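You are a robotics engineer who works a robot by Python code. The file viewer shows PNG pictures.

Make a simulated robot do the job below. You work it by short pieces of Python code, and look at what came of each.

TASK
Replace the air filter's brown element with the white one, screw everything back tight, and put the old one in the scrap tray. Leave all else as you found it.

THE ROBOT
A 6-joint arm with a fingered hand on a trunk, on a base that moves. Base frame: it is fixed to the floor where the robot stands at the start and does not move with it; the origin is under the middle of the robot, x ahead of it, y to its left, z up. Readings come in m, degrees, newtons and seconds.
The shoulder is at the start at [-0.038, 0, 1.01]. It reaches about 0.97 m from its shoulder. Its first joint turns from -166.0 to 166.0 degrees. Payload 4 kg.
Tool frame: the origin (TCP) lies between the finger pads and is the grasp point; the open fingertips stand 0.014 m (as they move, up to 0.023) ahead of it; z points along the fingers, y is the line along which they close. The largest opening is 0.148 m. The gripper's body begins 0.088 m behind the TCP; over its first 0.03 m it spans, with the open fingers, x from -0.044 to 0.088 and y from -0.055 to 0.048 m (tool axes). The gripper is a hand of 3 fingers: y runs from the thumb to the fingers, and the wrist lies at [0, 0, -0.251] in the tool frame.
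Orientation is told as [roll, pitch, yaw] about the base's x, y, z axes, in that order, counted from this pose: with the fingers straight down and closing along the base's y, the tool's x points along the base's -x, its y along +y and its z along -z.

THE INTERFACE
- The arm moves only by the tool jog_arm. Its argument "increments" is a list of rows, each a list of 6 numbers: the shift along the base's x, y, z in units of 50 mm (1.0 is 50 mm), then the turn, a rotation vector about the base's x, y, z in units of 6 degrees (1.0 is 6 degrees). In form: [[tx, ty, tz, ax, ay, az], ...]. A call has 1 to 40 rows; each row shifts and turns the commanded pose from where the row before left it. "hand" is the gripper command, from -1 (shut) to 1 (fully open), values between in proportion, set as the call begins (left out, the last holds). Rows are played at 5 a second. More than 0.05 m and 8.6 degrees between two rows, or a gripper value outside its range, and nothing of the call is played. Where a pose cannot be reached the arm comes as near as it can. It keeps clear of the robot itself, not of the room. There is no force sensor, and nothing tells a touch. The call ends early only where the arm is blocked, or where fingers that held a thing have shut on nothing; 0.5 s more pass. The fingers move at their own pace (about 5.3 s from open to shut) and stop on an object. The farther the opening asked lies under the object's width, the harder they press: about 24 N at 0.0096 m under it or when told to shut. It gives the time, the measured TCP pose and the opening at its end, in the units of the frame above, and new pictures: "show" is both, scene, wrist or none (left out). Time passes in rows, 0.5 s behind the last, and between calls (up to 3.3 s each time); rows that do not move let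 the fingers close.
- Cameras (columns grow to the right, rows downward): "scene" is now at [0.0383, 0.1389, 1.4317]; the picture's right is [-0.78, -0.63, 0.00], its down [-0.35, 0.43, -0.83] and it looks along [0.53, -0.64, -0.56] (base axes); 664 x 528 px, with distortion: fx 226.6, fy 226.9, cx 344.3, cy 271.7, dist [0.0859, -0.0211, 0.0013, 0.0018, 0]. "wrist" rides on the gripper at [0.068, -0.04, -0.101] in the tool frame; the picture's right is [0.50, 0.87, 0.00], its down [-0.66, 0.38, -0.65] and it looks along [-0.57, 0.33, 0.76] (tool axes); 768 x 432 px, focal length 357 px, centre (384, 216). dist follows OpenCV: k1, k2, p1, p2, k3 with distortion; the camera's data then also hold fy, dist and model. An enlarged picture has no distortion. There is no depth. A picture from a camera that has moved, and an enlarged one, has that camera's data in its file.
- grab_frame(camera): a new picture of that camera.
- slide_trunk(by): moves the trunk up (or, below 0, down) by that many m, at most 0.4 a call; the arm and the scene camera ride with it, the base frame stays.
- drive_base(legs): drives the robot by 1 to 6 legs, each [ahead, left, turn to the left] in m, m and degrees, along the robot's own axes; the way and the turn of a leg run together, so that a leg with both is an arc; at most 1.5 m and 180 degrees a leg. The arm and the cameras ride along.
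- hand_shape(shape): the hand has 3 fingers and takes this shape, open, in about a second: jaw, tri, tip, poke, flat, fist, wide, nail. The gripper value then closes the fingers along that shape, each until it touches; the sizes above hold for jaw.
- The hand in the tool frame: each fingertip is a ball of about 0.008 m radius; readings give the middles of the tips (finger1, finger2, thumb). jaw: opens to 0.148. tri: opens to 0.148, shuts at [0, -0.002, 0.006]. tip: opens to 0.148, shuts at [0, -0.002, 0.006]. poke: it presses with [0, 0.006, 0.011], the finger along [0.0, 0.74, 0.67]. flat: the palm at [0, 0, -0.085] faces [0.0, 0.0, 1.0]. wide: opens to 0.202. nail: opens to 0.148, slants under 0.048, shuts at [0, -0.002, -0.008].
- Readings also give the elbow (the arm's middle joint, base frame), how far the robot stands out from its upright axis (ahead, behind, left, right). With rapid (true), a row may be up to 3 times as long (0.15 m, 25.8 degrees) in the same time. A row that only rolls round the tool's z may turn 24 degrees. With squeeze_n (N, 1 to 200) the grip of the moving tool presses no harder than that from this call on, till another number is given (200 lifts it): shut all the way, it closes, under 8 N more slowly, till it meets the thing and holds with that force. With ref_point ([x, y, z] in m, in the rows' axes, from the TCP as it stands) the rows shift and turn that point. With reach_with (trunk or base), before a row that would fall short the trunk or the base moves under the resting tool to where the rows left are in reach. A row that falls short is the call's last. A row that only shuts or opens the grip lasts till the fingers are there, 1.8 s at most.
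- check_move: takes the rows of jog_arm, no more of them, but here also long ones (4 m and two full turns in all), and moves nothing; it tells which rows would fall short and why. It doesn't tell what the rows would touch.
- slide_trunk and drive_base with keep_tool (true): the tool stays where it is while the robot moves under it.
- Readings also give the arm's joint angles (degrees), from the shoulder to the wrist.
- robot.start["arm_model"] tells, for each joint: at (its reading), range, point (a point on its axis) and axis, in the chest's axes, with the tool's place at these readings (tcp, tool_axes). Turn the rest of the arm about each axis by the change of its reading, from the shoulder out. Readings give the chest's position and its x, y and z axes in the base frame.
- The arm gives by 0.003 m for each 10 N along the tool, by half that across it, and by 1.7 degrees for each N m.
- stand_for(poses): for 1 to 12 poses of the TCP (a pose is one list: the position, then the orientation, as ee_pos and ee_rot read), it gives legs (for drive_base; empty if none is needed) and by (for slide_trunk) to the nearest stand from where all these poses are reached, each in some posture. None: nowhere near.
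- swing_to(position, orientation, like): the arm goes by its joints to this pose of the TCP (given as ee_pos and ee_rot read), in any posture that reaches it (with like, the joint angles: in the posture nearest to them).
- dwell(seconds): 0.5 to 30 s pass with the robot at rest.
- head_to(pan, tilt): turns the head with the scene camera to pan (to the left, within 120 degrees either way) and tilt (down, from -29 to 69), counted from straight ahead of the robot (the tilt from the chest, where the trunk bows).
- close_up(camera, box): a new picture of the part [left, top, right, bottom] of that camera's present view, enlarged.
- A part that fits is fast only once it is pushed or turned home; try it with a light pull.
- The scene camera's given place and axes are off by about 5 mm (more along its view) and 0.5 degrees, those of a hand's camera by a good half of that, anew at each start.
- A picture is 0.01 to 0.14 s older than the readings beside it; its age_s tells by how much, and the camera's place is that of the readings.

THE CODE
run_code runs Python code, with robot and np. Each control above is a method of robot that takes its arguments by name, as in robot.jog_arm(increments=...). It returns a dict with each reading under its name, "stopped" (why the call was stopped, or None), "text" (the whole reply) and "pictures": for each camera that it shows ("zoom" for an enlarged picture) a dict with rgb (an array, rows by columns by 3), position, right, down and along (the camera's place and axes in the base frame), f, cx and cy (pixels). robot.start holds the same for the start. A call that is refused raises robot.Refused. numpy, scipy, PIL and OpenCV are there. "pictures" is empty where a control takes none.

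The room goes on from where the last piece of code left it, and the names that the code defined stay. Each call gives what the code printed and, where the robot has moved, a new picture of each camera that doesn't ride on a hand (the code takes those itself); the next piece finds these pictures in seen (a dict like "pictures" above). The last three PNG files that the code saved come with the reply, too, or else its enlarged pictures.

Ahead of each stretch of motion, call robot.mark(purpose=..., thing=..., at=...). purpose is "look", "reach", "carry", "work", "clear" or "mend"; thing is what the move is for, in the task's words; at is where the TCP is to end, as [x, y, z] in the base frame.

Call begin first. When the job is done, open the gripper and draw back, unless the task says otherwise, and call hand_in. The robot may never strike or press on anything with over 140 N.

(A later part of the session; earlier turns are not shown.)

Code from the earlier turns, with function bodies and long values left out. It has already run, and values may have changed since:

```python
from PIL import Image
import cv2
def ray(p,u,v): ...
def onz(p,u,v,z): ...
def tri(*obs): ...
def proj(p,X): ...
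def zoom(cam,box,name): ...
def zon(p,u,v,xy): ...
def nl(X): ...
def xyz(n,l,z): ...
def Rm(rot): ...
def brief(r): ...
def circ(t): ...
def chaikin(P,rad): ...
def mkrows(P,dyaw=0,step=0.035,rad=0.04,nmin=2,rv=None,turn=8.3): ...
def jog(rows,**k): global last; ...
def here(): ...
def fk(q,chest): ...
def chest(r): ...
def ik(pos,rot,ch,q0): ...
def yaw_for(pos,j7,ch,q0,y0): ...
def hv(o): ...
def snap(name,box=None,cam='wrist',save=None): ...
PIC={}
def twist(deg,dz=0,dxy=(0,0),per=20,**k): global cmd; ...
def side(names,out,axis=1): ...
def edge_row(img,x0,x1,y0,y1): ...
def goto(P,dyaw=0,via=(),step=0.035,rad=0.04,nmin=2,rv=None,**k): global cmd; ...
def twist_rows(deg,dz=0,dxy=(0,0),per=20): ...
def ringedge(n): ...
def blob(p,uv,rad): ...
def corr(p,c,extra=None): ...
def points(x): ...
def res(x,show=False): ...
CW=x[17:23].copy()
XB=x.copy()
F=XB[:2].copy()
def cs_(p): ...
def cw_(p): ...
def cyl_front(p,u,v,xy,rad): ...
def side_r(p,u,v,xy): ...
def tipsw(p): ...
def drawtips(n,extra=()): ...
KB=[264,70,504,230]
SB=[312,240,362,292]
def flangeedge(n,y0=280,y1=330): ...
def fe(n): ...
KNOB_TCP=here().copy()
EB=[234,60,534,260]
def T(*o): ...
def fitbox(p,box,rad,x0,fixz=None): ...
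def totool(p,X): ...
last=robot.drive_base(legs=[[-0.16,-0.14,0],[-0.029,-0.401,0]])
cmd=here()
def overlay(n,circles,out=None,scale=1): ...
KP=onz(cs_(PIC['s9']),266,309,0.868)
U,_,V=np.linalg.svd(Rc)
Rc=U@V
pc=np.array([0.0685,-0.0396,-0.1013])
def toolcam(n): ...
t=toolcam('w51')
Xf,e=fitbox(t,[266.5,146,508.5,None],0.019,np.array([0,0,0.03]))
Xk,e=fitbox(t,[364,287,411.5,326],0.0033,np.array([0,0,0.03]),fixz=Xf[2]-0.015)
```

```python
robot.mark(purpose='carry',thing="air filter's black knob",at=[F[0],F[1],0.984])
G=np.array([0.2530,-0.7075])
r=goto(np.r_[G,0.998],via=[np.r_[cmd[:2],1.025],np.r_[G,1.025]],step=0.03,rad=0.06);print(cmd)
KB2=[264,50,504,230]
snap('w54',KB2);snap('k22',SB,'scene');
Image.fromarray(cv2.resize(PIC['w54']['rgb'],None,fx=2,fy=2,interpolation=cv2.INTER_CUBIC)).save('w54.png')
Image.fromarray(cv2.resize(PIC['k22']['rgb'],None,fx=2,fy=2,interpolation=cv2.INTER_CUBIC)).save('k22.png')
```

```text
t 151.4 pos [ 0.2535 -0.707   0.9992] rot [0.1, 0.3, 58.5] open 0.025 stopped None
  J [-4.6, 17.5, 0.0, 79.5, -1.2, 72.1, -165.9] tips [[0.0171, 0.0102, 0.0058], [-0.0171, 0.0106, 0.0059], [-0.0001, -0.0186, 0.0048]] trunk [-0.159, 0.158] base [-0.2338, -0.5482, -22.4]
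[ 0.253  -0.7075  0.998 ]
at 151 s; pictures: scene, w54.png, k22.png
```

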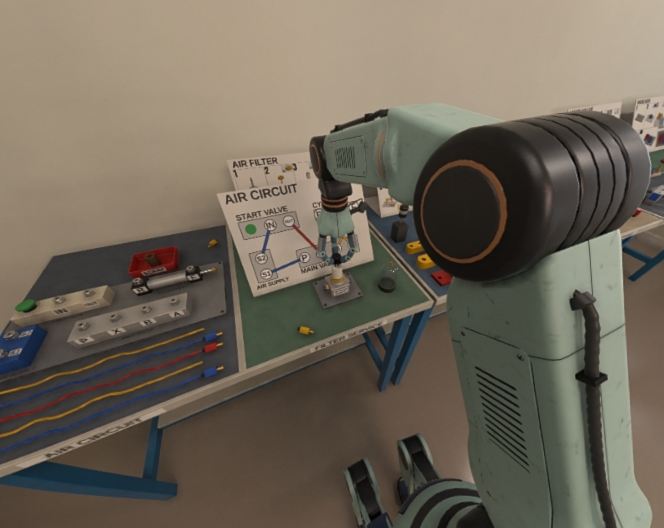

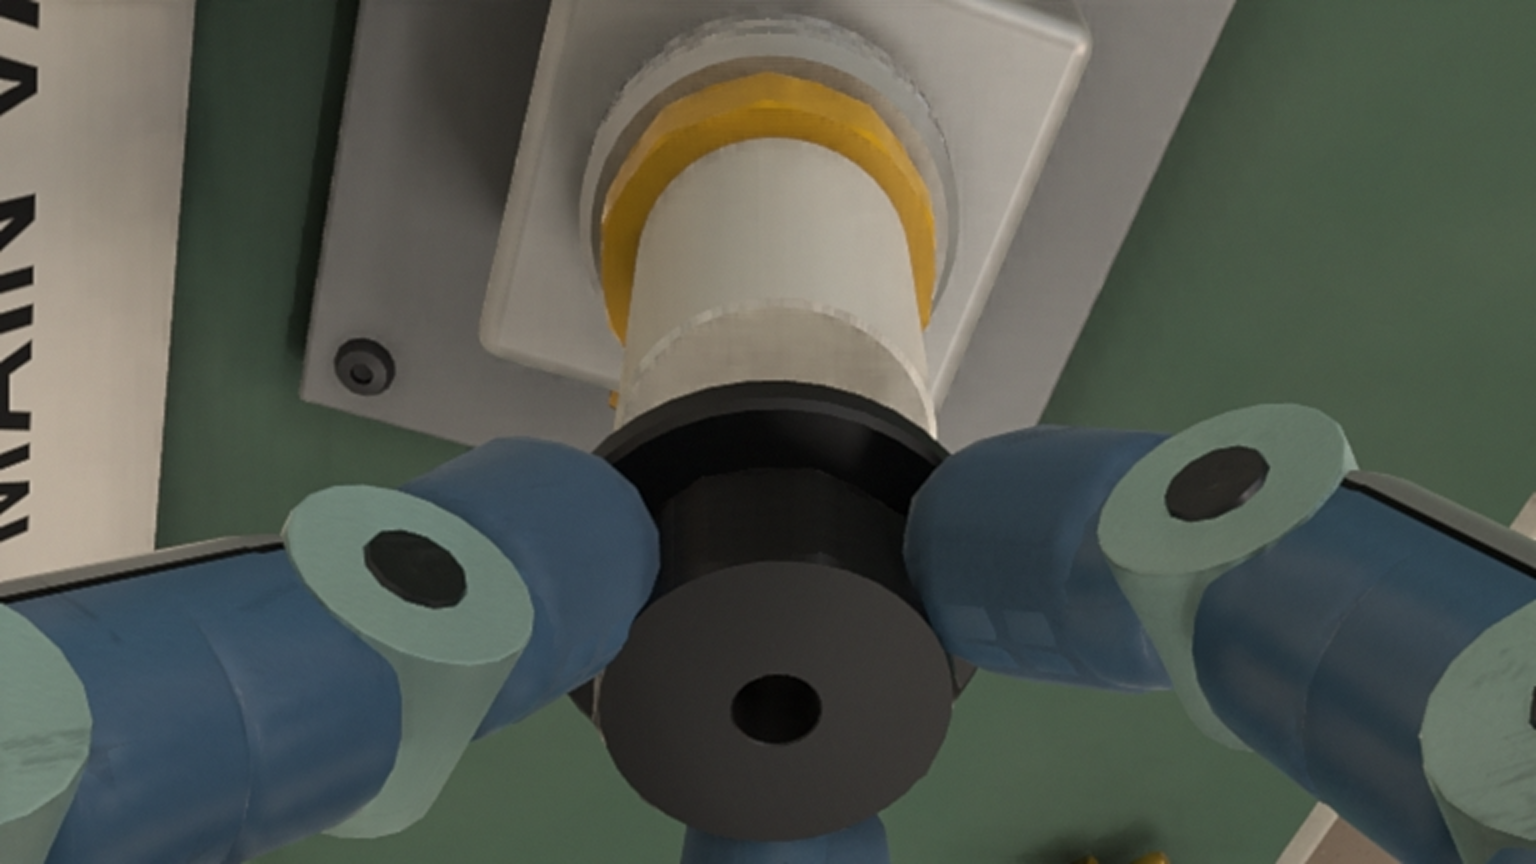

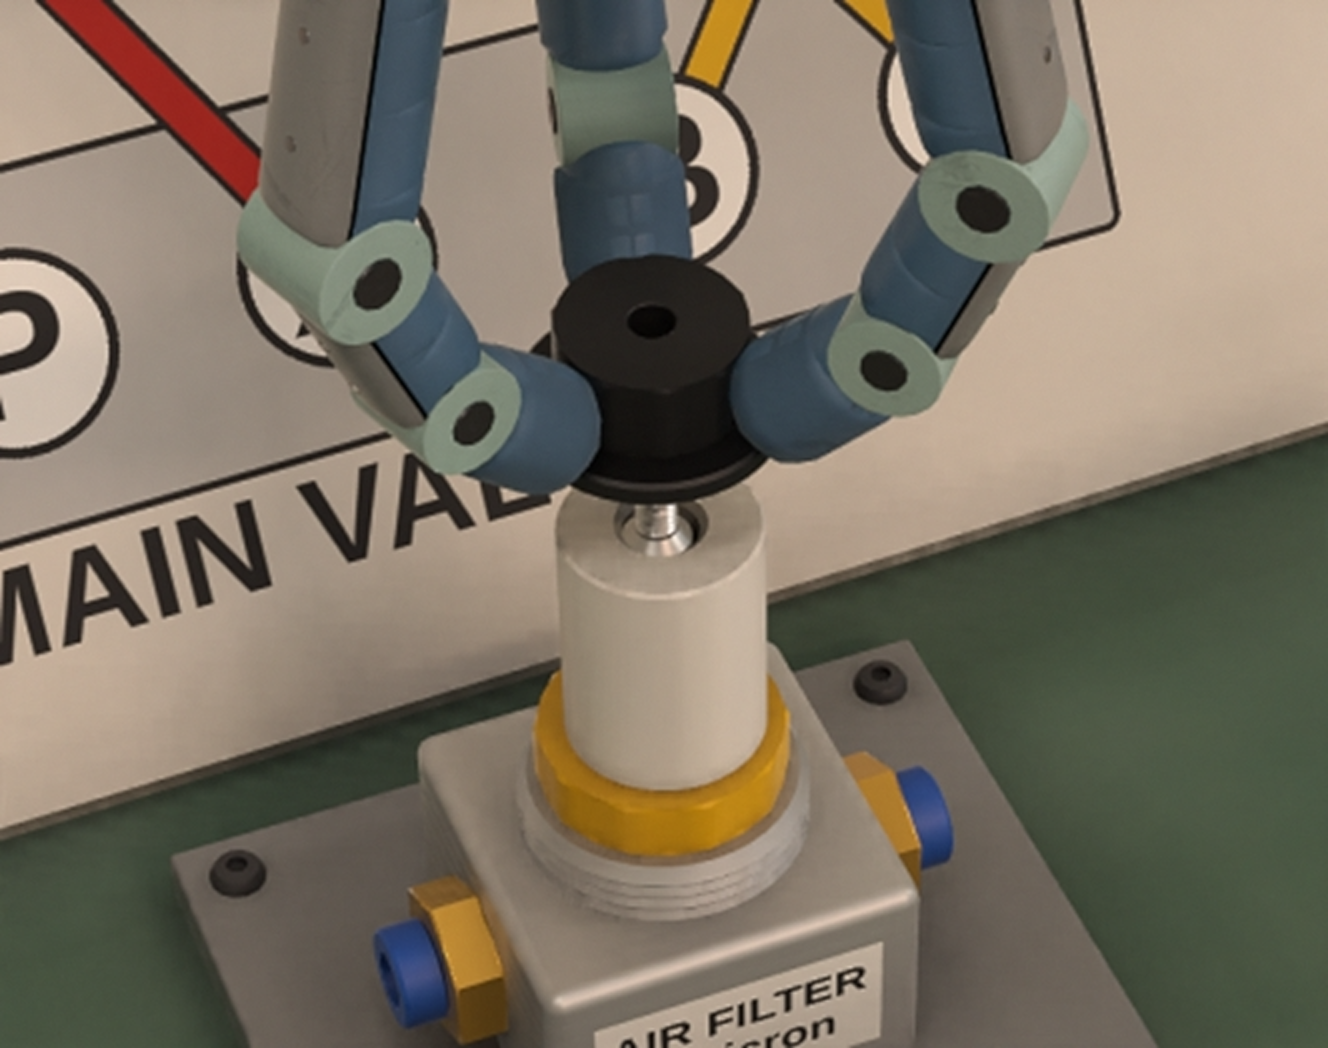

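```python
r=goto(cmd+[0.0003,-0.0002,-0.0165],step=0.004);print(cmd)
snap('w55',KB);snap('k23',SB,'scene');
def holez(n,guess):
    p=PIC[n];g=p['rgb'].astype(float).mean(2);u,v=guess
    yy,xx=np.mgrid[0:g.shape[0],0:g.shape[1]]
    for it in range(5):
        d=np.hypot(xx-u,(yy-v)*1.4);bg=np.median(g[(d>18)&(d<26)]);wt=np.clip(bg-6-g,0,10)*(d<22);u=(wt*xx).sum()/wt.sum();v=(wt*yy).sum()/wt.sum()
    Z=cs_(p);X1=points(XB)['s1'];uv=proj(Z,X1)[0];b=blob(Z,uv,16)[0];off=uv-b
    return round(float(zon(Z,u+off[0],v+off[1],F)[0][2]),5),round(u,1),round(v,1)
print('orig tight',holez('k1',(318,222)),holez('k2',(318,222)),'0.92',holez('k3',(318,220)),'3.7',holez('k11',(318,213)))
print('now',holez('k23',(326,205)))
```

```text
t 153.1 pos [ 0.2538 -0.708   0.9817] rot [0.4, 0.4, 58.6] open 0.0244 stopped None
  J [-4.6, 18.4, 0.0, 80.9, -1.3, 70.1, -165.7] tips [[0.0171, 0.0102, 0.0058], [-0.0168, 0.0112, 0.0061], [-0.0001, -0.0186, 0.0048]] trunk [-0.159, 0.158] base [-0.2338, -0.5482, -22.4]
[ 0.2533 -0.7077  0.9815]
orig tight (0.97642, np.float64(318.0), np.float64(222.8)) (0.97646, np.float64(317.7), np.float64(223.0)) 0.92 (0.97736, np.float64(318.6), np.float64(220.8)) 3.7 (0.98015, np.float64(319.5), np.float64(212.8))
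now (0.98036, np.float64(326.0), np.float64(207.0))
at 153 s; pictures: scene, w55.png, k23.png
```

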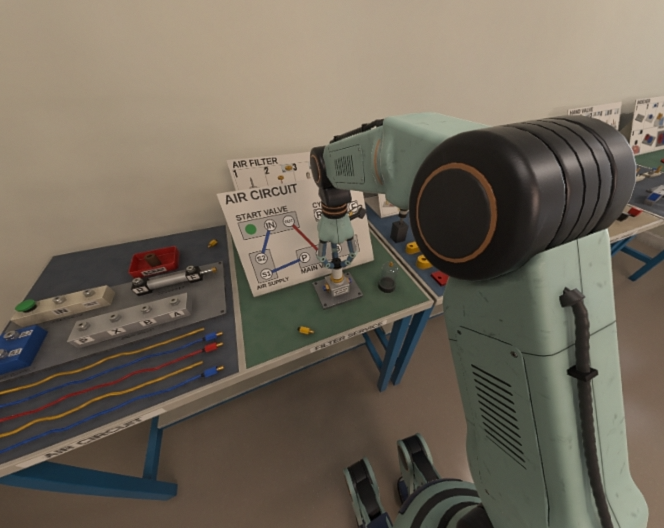

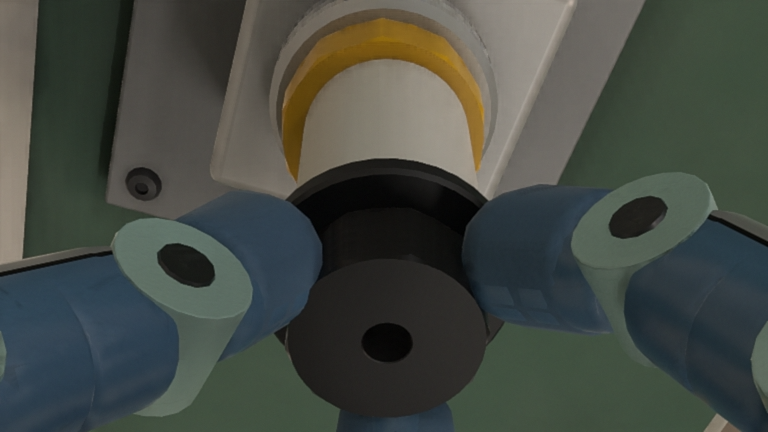

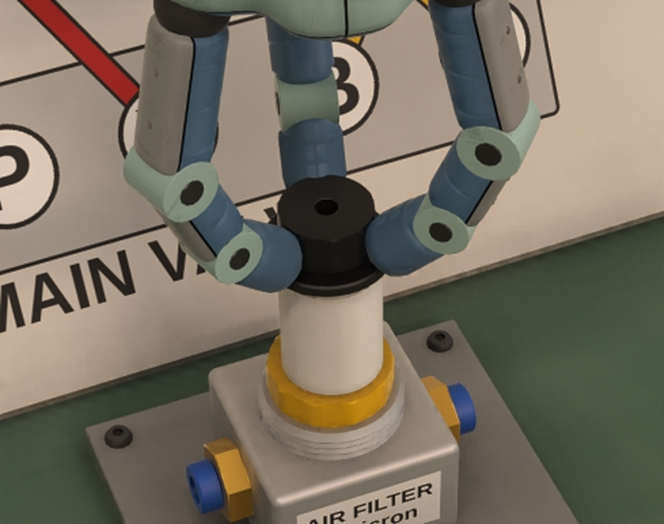

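```python
robot.mark(purpose='work',thing="air filter's black knob (screw tight)",at=[F[0],F[1],0.978])
r=twist(-332,dz=-0.002,dxy=(0.0004,0.0004),per=22);print(cmd)
snap('w56',KB);snap('k24',SB,'scene');print(holez('k24',(326,209)))
```

```text
t 156.9 pos [ 0.2545 -0.7064  0.9806] rot [0.6, 0.5, 86.7] open 0.0239 stopped None
  J [-4.7, 18.5, 0.0, 80.9, -1.6, 70.1, 166.2] tips [[0.0171, 0.0102, 0.0058], [-0.0159, 0.0112, 0.0057], [-0.0001, -0.0186, 0.0048]] trunk [-0.159, 0.158] base [-0.2338, -0.5481, -22.4]
[ 0.2537 -0.7073  0.9795]
(0.9796, np.float64(326.4), np.float64(208.7))
at 157 s; pictures: scene, w56.png, k24.png
```

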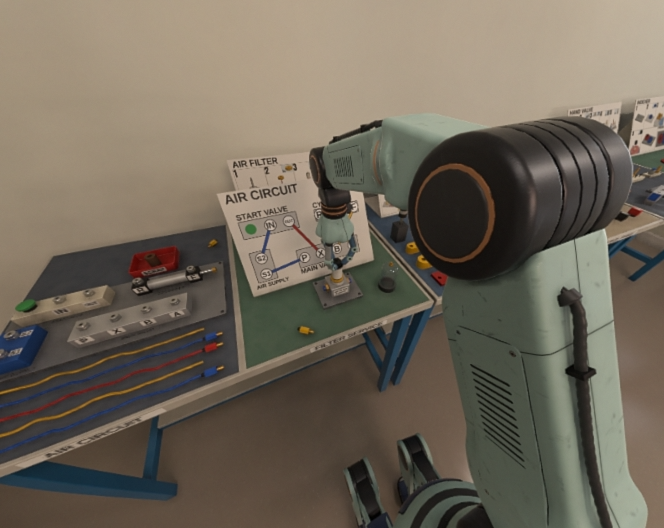

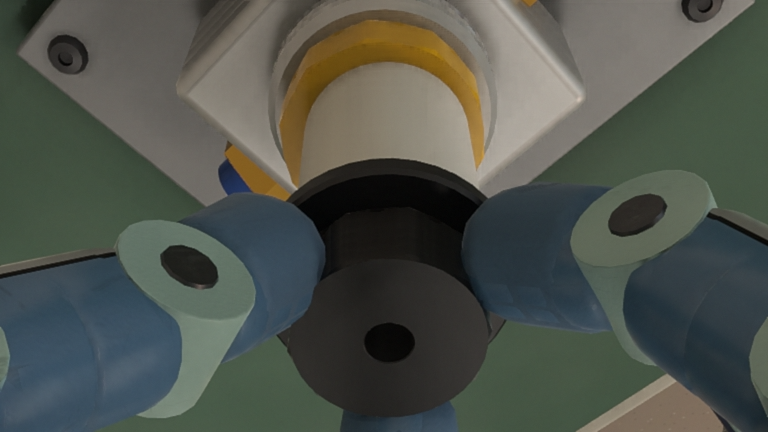

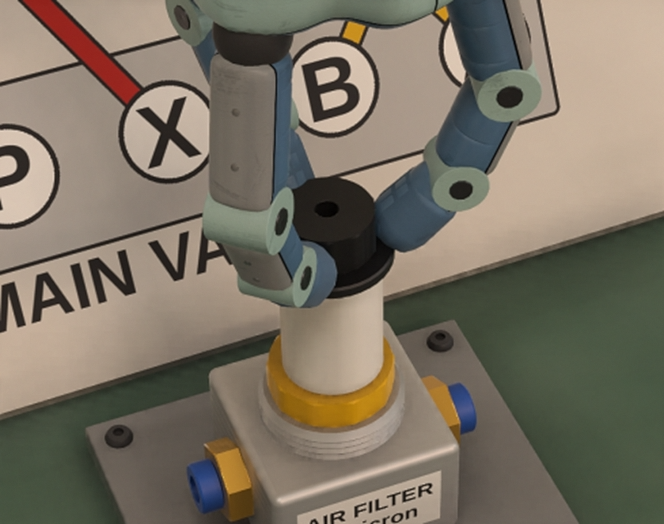

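```python
for i in range(3):
    r=jog(np.zeros((1,6)),hand=hv(0.038))
    if i==0:
        rows=np.vstack([[0,0,0,-0.25/6,-0.25/6,7/6],twist_rows(325,dz=0.0008,per=23.5)]);r=jog(rows);cmd=cmd+[0,0,0.0008]
    else: r=twist(332,dz=0.0003,per=23.5)
    r=jog(np.zeros((1,6)),hand=-1)
    r=twist(-332,dz=-0.0012,per=22);print(cmd)
    snap('w57_%d'%i,KB,save='w57.png');snap('k25_%d'%i,SB,'scene',save='k25.png');h=holez('k25_%d'%i,(326,211+2*i));print('HEIGHT',h)
    if r['stopped'] or h[0]<0.9768: break
```

```text
t 157.9 pos [ 0.2538 -0.7077  0.9807] rot [0.3, 0.3, 86.8] open 0.0374 stopped None
  J [-4.6, 18.4, 0.0, 81.2, -1.3, 69.5, 165.8] tips [[0.0244, 0.0132, 0.0058], [-0.0239, 0.0139, 0.0059], [0.0005, -0.0273, 0.0063]] trunk [-0.159, 0.158] base [-0.2338, -0.5482, -22.4]
t 161.5 pos [ 0.2544 -0.7082  0.9807] rot [0.0, 0.4, 58.7] open 0.0376 stopped None
  J [-4.6, 18.3, 0.0, 81.1, -1.4, 69.6, -166.0] tips [[0.0244, 0.0132, 0.0058], [-0.0239, 0.0139, 0.0059], [0.0005, -0.0273, 0.0063]] trunk [-0.159, 0.158] base [-0.2338, -0.5482, -22.4]
t 162.6 pos [ 0.2546 -0.7083  0.9805] rot [0.1, 0.5, 58.4] open 0.0224 stopped None
  J [-4.6, 18.3, 0.0, 81.1, -1.3, 69.7, -165.8] tips [[0.0179, 0.0098, 0.0056], [-0.0179, 0.0099, 0.0068], [-0.0001, -0.0182, 0.0057]] trunk [-0.159, 0.158] base [-0.2338, -0.5482, -22.4]
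t 166.5 pos [ 0.254  -0.7082  0.9808] rot [0.5, 0.5, 86.3] open 0.0215 stopped None
  J [-4.7, 18.5, 0.0, 81.0, -1.5, 69.7, 166.6] tips [[0.0182, 0.0079, 0.006], [-0.0167, 0.0113, 0.0059], [-0.0001, -0.0182, 0.0057]] trunk [-0.159, 0.158] base [-0.2339, -0.5482, -22.4]
[ 0.2537 -0.7073  0.9791]
HEIGHT (0.97862, np.float64(326.1), np.float64(211.5))
t 167.5 pos [ 0.2558 -0.7078  0.9796] rot [0.1, 0.7, 86.5] open 0.0378 stopped None
  J [-4.8, 18.2, 0.0, 81.6, -1.7, 69.1, 166.4] tips [[0.0241, 0.0141, 0.0061], [-0.0243, 0.0145, 0.005], [0.0003, -0.0268, 0.0064]] trunk [-0.159, 0.158] base [-0.2338, -0.5482, -22.4]
t 171.1 pos [ 0.2556 -0.7079  0.98  ] rot [0.1, 0.4, 58.9] open 0.0379 stopped None
  J [-4.6, 18.4, 0.0, 81.2, -1.3, 69.6, -166.2] tips [[0.0241, 0.0141, 0.0061], [-0.0228, 0.0139, 0.0063], [0.0003, -0.0268, 0.0064]] trunk [-0.159, 0.158] base [-0.2338, -0.5482, -22.4]
t 172.3 pos [ 0.2537 -0.708   0.9807] rot [0.4, 0.2, 58.6] open 0.0209 stopped None
  J [-4.6, 18.5, 0.0, 81.0, -1.2, 69.8, -166.0] tips [[0.0176, 0.0101, 0.006], [-0.0161, 0.0096, 0.0058], [-0.0006, -0.0177, 0.0057]] trunk [-0.159, 0.158] base [-0.2338, -0.5482, -22.4]
t 176.1 pos [ 0.2544 -0.7074  0.9794] rot [0.3, 0.2, 86.3] open 0.0208 stopped None
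  J [-4.6, 18.4, 0.0, 81.3, -1.3, 69.4, 166.4] tips [[0.0176, 0.0101, 0.006], [-0.0161, 0.0096, 0.0058], [-0.0006, -0.0177, 0.0057]] trunk [-0.159, 0.158] base [-0.2338, -0.5482, -22.4]
[ 0.2537 -0.7073  0.9782]
HEIGHT (0.97765, np.float64(326.7), np.float64(214.2))
t 177.2 pos [ 0.2539 -0.708   0.979 ] rot [0.0, 0.2, 86.6] open 0.0392 stopped None
  J [-4.6, 18.2, 0.0, 81.9, -1.3, 68.8, 166.2] tips [[0.0238, 0.0138, 0.0063], [-0.0241, 0.0139, 0.0061], [0.0001, -0.0268, 0.0057]] trunk [-0.159, 0.158] base [-0.2339, -0.5482, -22.4]
t 180.8 pos [ 0.2544 -0.7083  0.9785] rot [0.0, 0.6, 58.5] open 0.0391 stopped None
  J [-4.7, 18.3, 0.0, 81.7, -1.6, 69.0, -165.8] tips [[0.0238, 0.0138, 0.0063], [-0.0241, 0.0139, 0.0061], [0.0001, -0.0268, 0.0057]] trunk [-0.159, 0.158] base [-0.2338, -0.5482, -22.4]
t 182.0 pos [ 0.2542 -0.7082  0.9794] rot [0.0, 0.4, 58.3] open 0.0225 stopped None
  J [-4.6, 18.4, 0.0, 81.4, -1.5, 69.3, -165.6] tips [[0.0169, 0.01, 0.0059], [-0.0187, 0.0102, 0.006], [-0.0003, -0.0178, 0.0056]] trunk [-0.159, 0.158] base [-0.2338, -0.5482, -22.4]
t 185.8 pos [ 0.2538 -0.7077  0.9777] rot [0.2, 0.5, 86.2] open 0.0224 stopped None
  J [-4.7, 18.4, 0.0, 81.6, -1.5, 69.1, 166.6] tips [[0.0185, 0.0099, 0.0059], [-0.0167, 0.0106, 0.0058], [-0.0003, -0.0178, 0.0056]] trunk [-0.159, 0.158] base [-0.2338, -0.5482, -22.4]
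[ 0.2537 -0.7073  0.9773]
HEIGHT (0.97672, np.float64(326.5), np.float64(216.6))
at 186 s; pictures: scene, w57.png, k25.png
```

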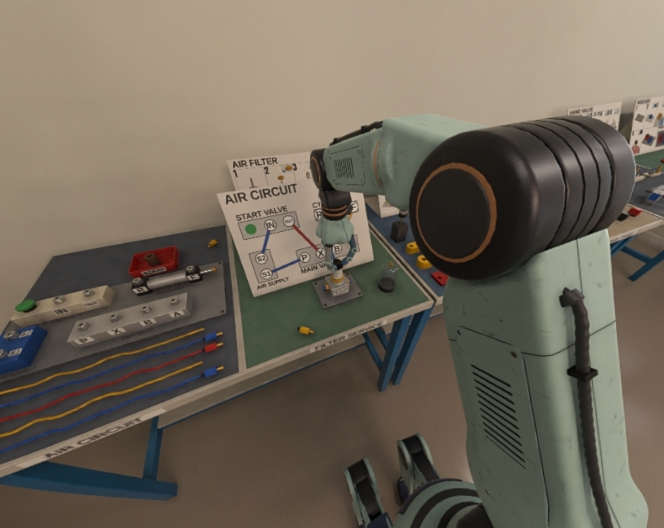

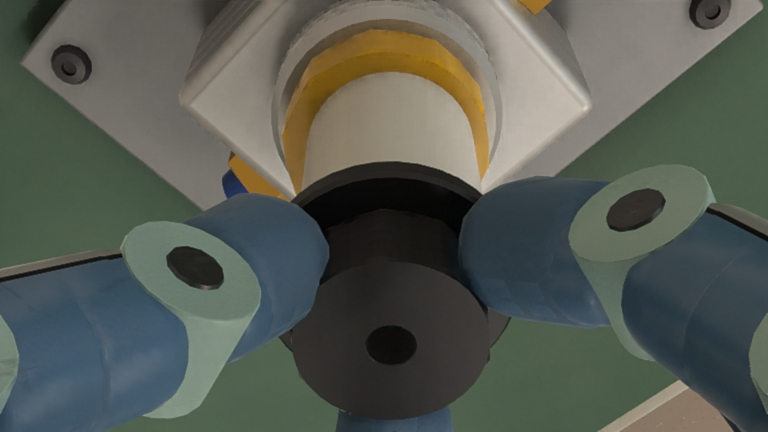

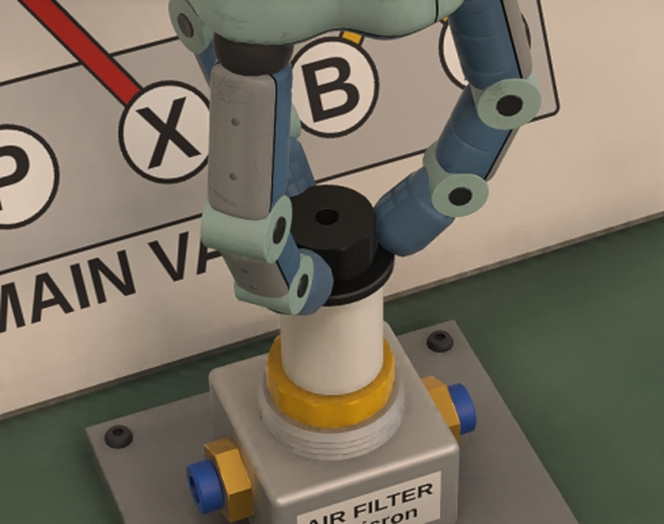

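```python
def bright(n,crop=None,k=2,gain=3.0):
    im=PIC[n]['rgb'].astype(float)
    if crop: im=im[crop[1]:crop[3],crop[0]:crop[2]]
    im=cv2.GaussianBlur(im,(0,0),0.8)
    return cv2.resize(np.clip(im*gain,0,255).astype(np.uint8),None,fx=k,fy=k,interpolation=cv2.INTER_CUBIC)
KZ=[324,130,444,230]
r=jog(np.zeros((1,6)),hand=hv(0.038))
r=twist(260,dz=0.0003,per=23.5)
r=jog(np.zeros((1,6)),hand=-1)
snap('t0',KZ);snap('u0',SB,'scene')
r=twist(-125,dz=-0.0006,per=14)
snap('t1',KZ);snap('u1',SB,'scene');print(holez('u1',(326,217)))
Image.fromarray(np.concatenate([bright(n,k=1) for n in ('t0','t1')],1)).save('c1.png')
Image.fromarray(np.concatenate([bright(n,(240,160,420,330),k=4) for n in ('u0','u1')],1)).save('c2.png')
```

```text
t 187.0 pos [ 0.2536 -0.7071  0.9772] rot [0.1, 0.4, 86.4] open 0.0381 stopped None
  J [-4.6, 18.2, 0.0, 82.0, -1.2, 68.6, 166.1] tips [[0.0234, 0.0134, 0.0053], [-0.0235, 0.014, 0.0057], [-0.0002, -0.0272, 0.0062]] trunk [-0.159, 0.158] base [-0.2338, -0.5482, -22.4]
t 190.1 pos [ 0.254  -0.707   0.9772] rot [0.1, 0.4, -13.1] open 0.038 stopped None
  J [-4.4, 18.8, 0.0, 81.1, -0.8, 69.6, -94.5] tips [[0.0234, 0.0134, 0.0053], [-0.0227, 0.0141, 0.0066], [-0.0002, -0.0272, 0.0062]] trunk [-0.159, 0.158] base [-0.2338, -0.5482, -22.4]
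t 191.6 pos [ 0.2544 -0.7074  0.9786] rot [0.5, 0.3, -13.4] open 0.0225 stopped None
  J [-4.3, 18.6, 0.0, 81.1, -0.4, 69.5, -94.6] tips [[0.0176, 0.0095, 0.006], [-0.0168, 0.0091, 0.007], [-0.0001, -0.0207, 0.0061]] trunk [-0.159, 0.158] base [-0.2338, -0.5482, -22.4]
t 194.0 pos [ 0.2543 -0.7102  0.9777] rot [0.7, 0.4, -138.7] open 0.0227 stopped None
  J [-4.3, 17.8, 0.0, 82.5, -0.9, 67.8, 30.8] tips [[0.0176, 0.0095, 0.006], [-0.0158, 0.0101, 0.0065], [0.0002, -0.0188, 0.0055]] trunk [-0.159, 0.158] base [-0.2339, -0.5481, -22.4]
(0.97563, np.float64(340.4), np.float64(219.0))
at 194 s; pictures: scene, u1.png, c1.png, c2.png
```

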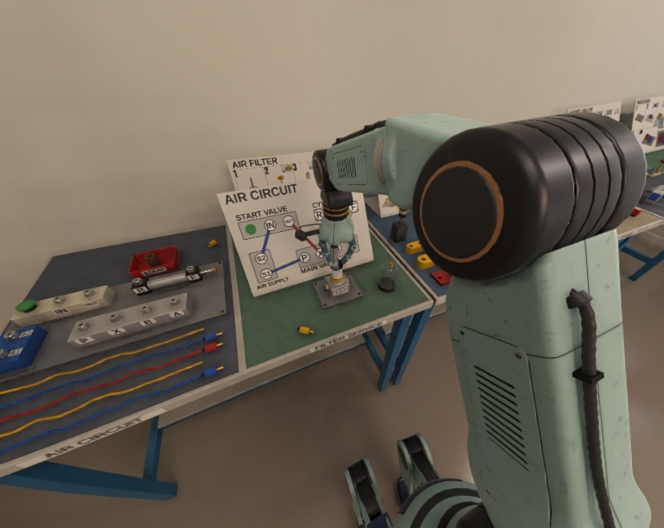

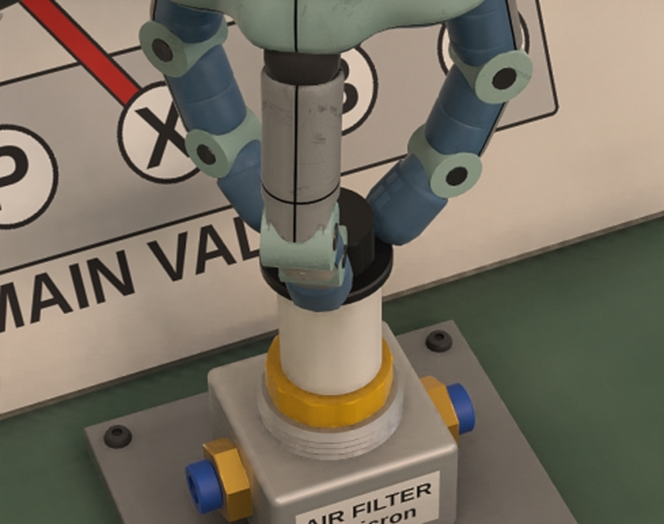

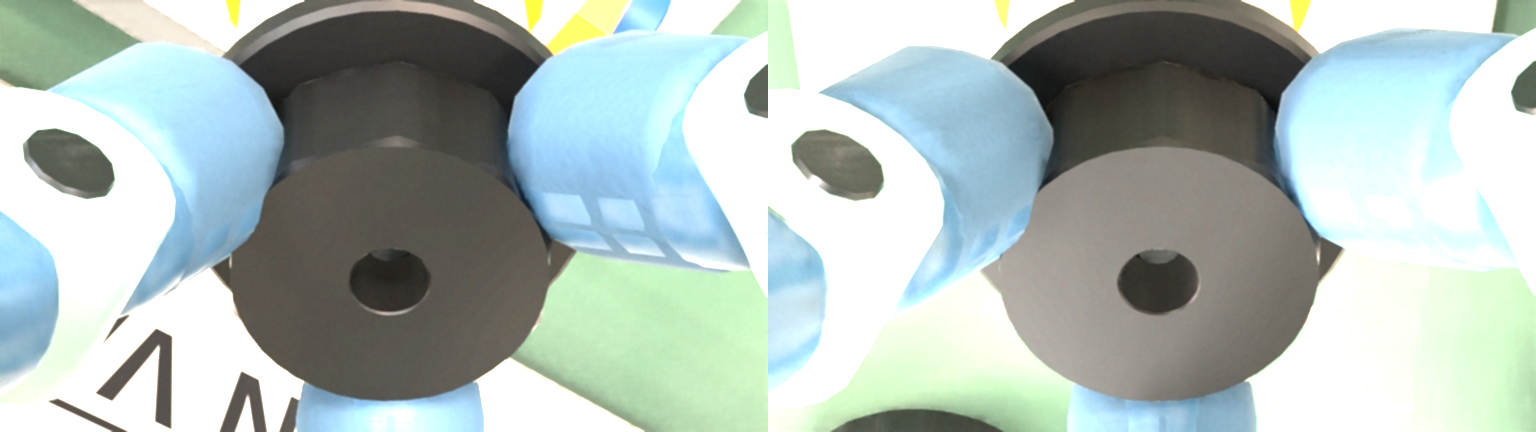

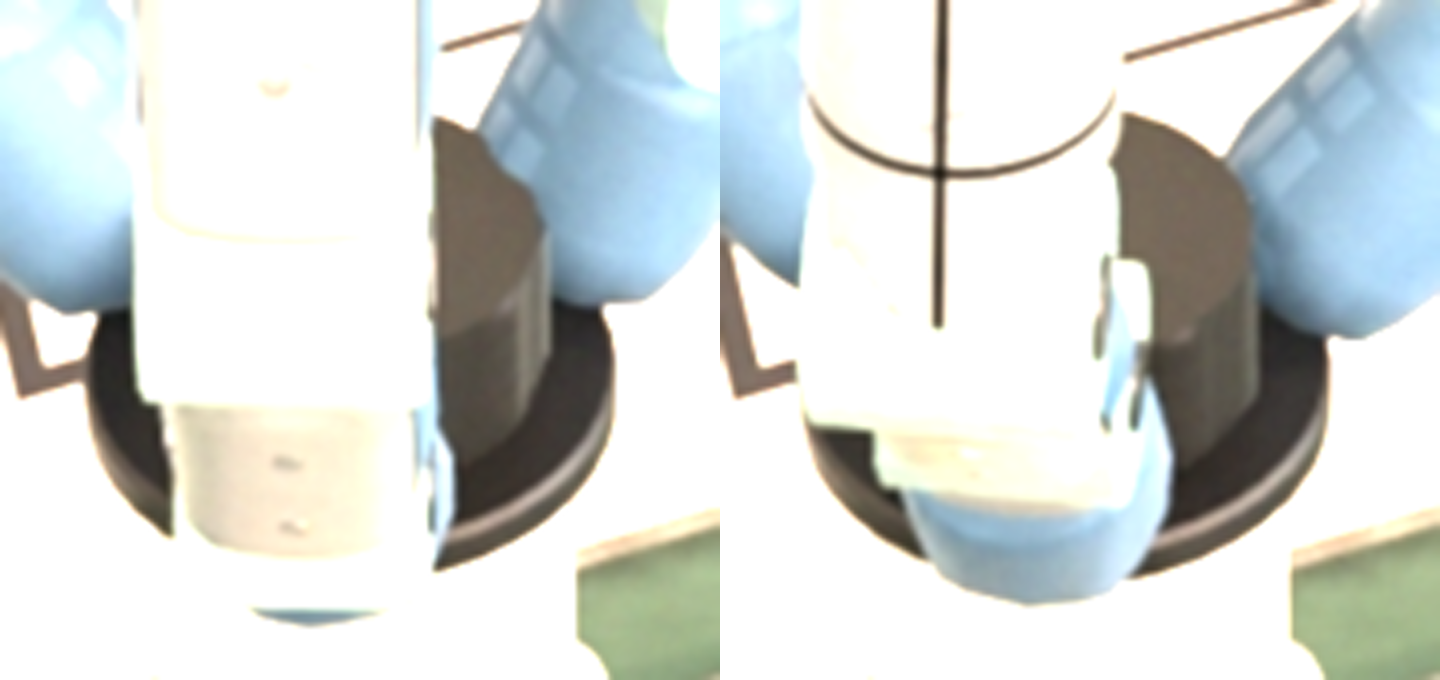

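```python
r=twist(-20,dz=-0.0001,per=7)
snap('t2',KZ);snap('u2',SB,'scene')
Image.fromarray(np.concatenate([bright(n,k=1) for n in ('t1','t2')],1)).save('c1.png')
Image.fromarray(np.concatenate([bright(n,(240,160,420,330),k=4) for n in ('u1','u2')],1)).save('c2.png')
```

```text
t 195.1 pos [ 0.2539 -0.7101  0.9777] rot [0.6, 0.4, -158.4] open 0.0227 stopped None
  J [-4.4, 17.9, 0.0, 82.4, -1.1, 68.0, 50.7] tips [[0.0175, 0.0092, 0.0063], [-0.0158, 0.0101, 0.0065], [0.0002, -0.0188, 0.0055]] trunk [-0.159, 0.158] base [-0.2339, -0.5482, -22.4]
at 195 s; pictures: scene, u2.png, c1.png, c2.png
```

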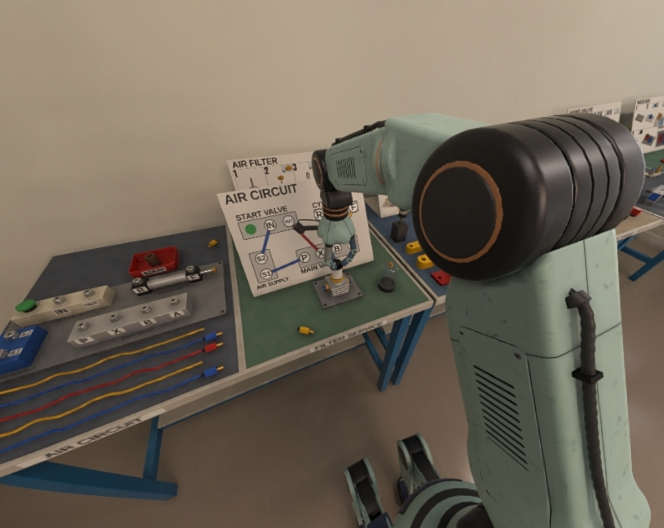

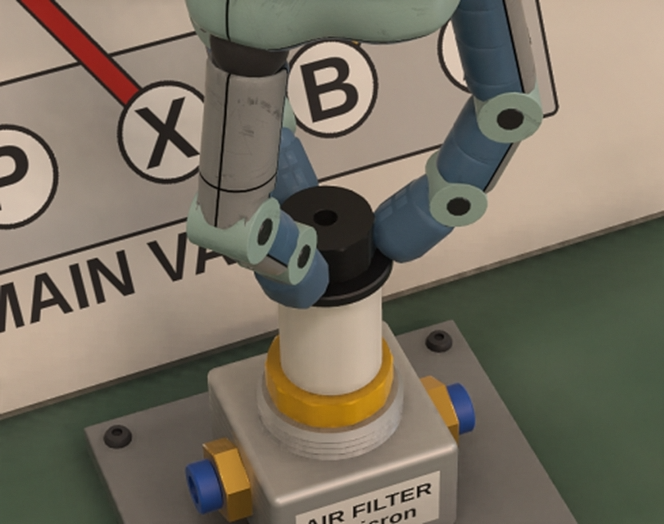

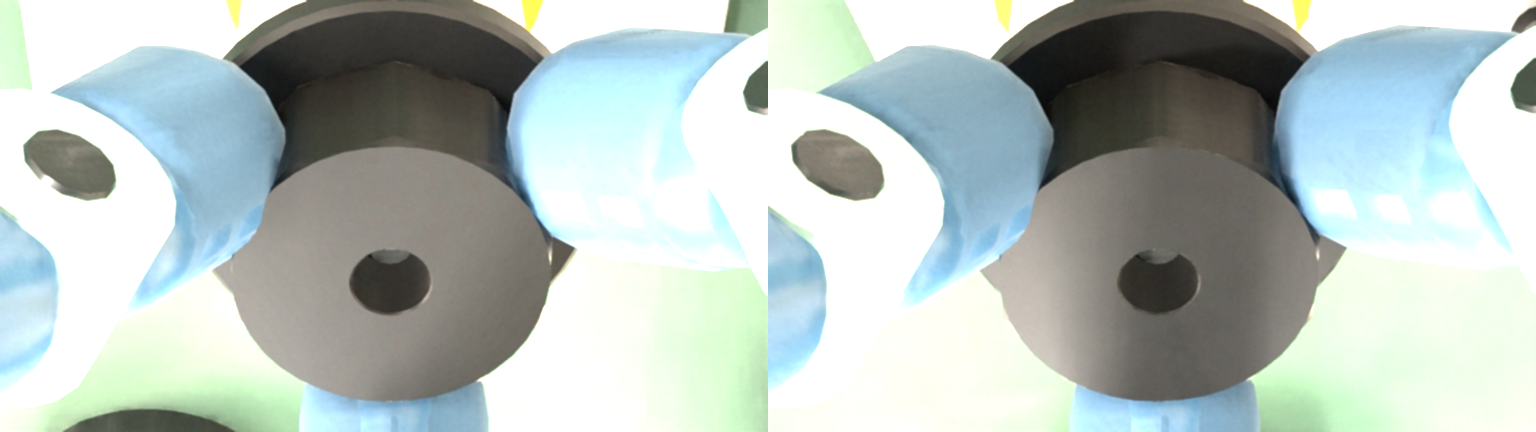

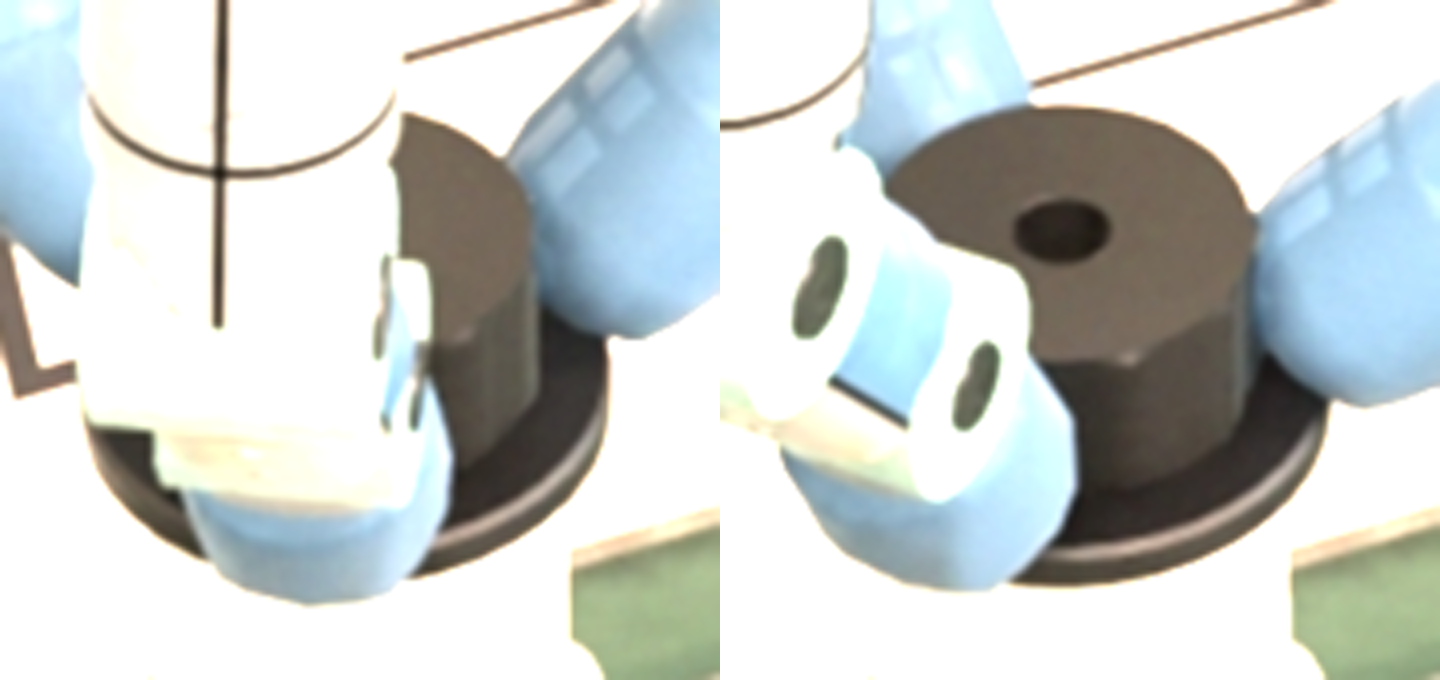

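```python
print(holez('u2',(326,217)))
r=twist(-25,dz=-0.0001,per=7)
snap('t3',KZ);snap('u3',SB,'scene');print(holez('u3',(326,217)))
Image.fromarray(np.concatenate([bright(n,k=1) for n in ('t2','t3')],1)).save('c1.png')
Image.fromarray(np.concatenate([bright(n,(240,160,420,330),k=4) for n in ('u2','u3')],1)).save('c2.png')
```

```text
(0.97633, np.float64(325.0), np.float64(217.5))
t 196.4 pos [ 0.2523 -0.7091  0.9765] rot [0.5, 0.8, 176.7] open 0.0224 stopped None
  J [-4.6, 17.6, 0.0, 82.9, -1.5, 67.6, 76.1] tips [[0.0187, 0.0078, 0.0063], [-0.0147, 0.0103, 0.0068], [0.0002, -0.0188, 0.0055]] trunk [-0.159, 0.158] base [-0.2338, -0.5482, -22.4]
(0.97617, np.float64(324.8), np.float64(217.7))
at 196 s; pictures: scene, u3.png, c1.png, c2.png
```

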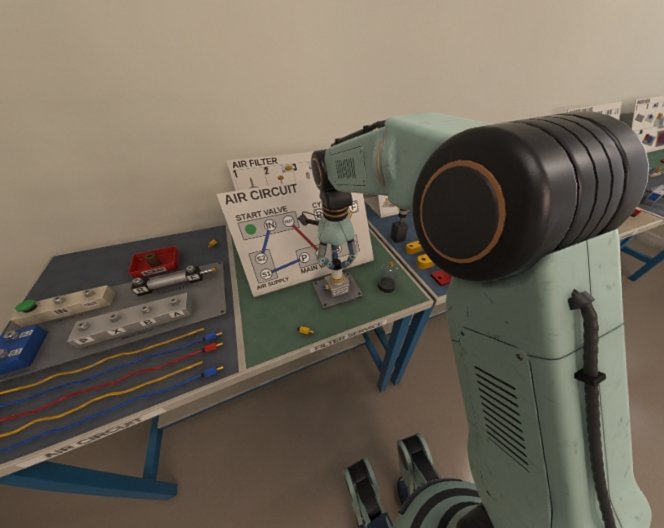

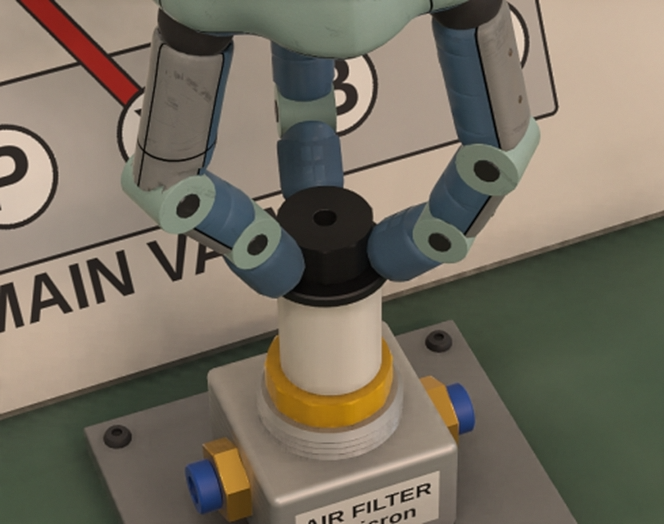

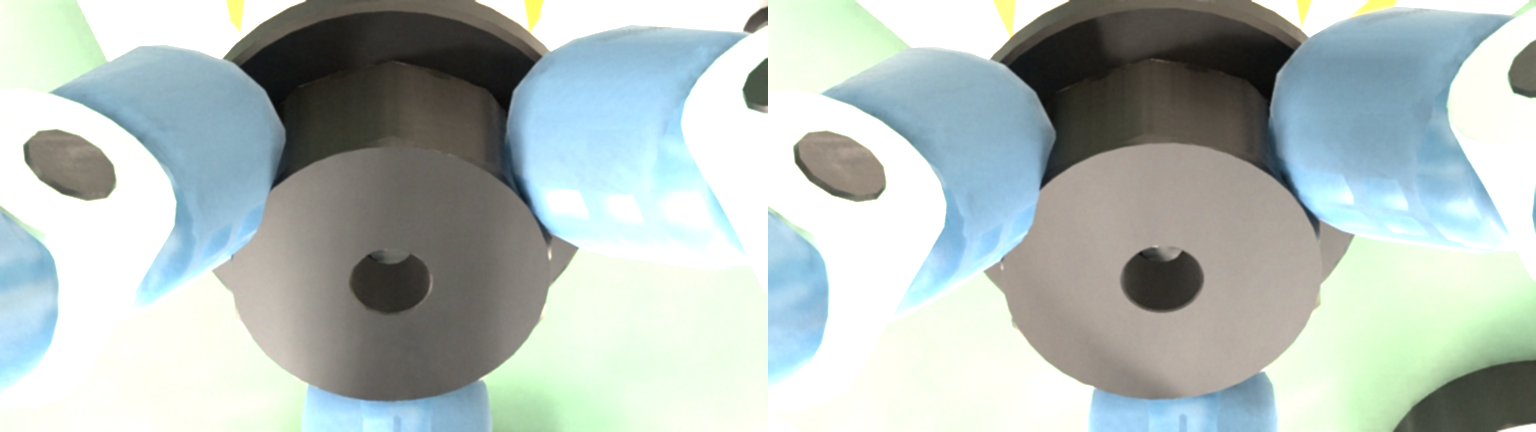

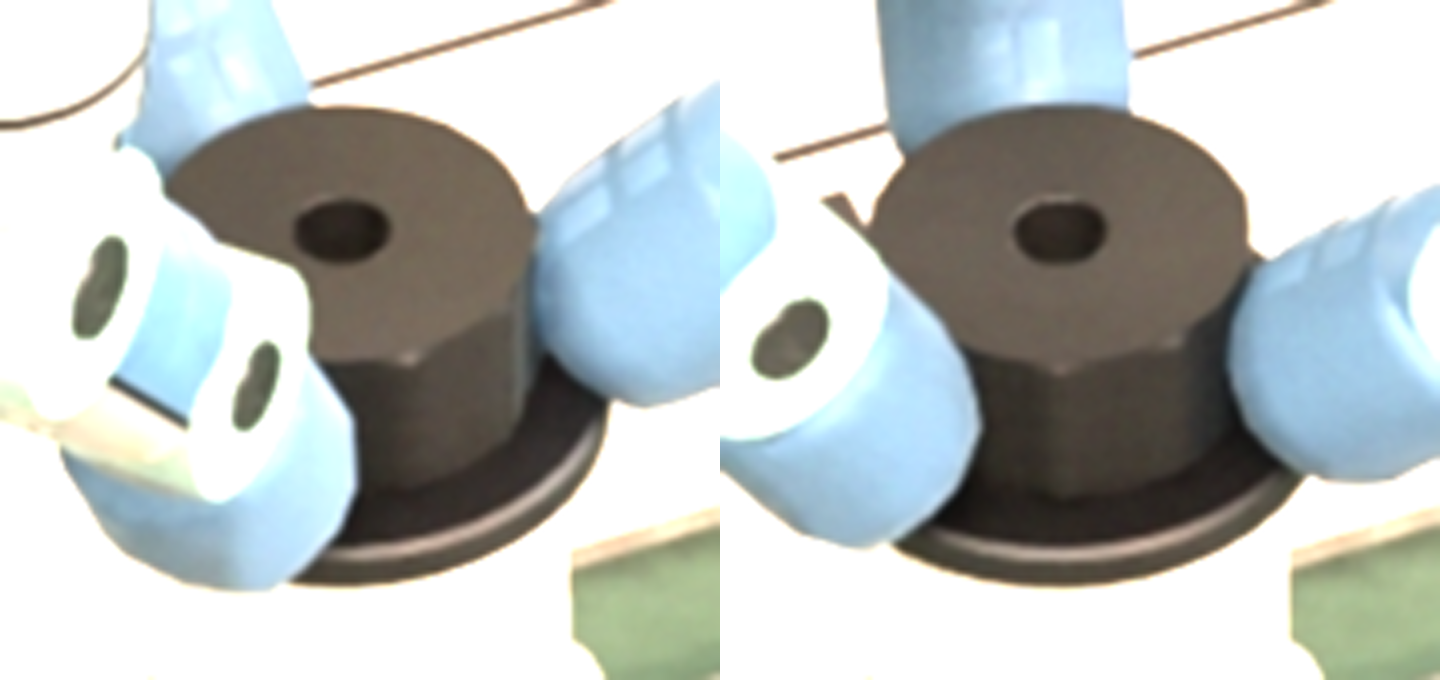

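```python
r=twist(-16,per=5)
snap('t4',KZ);snap('u4',SB,'scene');print(holez('u4',(326,217)))
Image.fromarray(np.concatenate([bright(n,k=1) for n in ('t3','t4')],1)).save('c1.png')
Image.fromarray(np.concatenate([bright(n,(240,160,420,330),k=4) for n in ('u3','u4')],1)).save('c2.png')
```

```text
t 197.7 pos [ 0.2526 -0.7074  0.9776] rot [0.7, 0.7, 160.5] open 0.0222 stopped None
  J [-4.7, 17.7, 0.0, 82.7, -1.7, 67.8, 92.4] tips [[0.0195, 0.0076, 0.0049], [-0.0145, 0.013, 0.0056], [0.0001, -0.019, 0.0051]] trunk [-0.159, 0.158] base [-0.2338, -0.5481, -22.4]
(0.97616, np.float64(326.2), np.float64(217.2))
at 198 s; pictures: scene, u4.png, c1.png, c2.png
```

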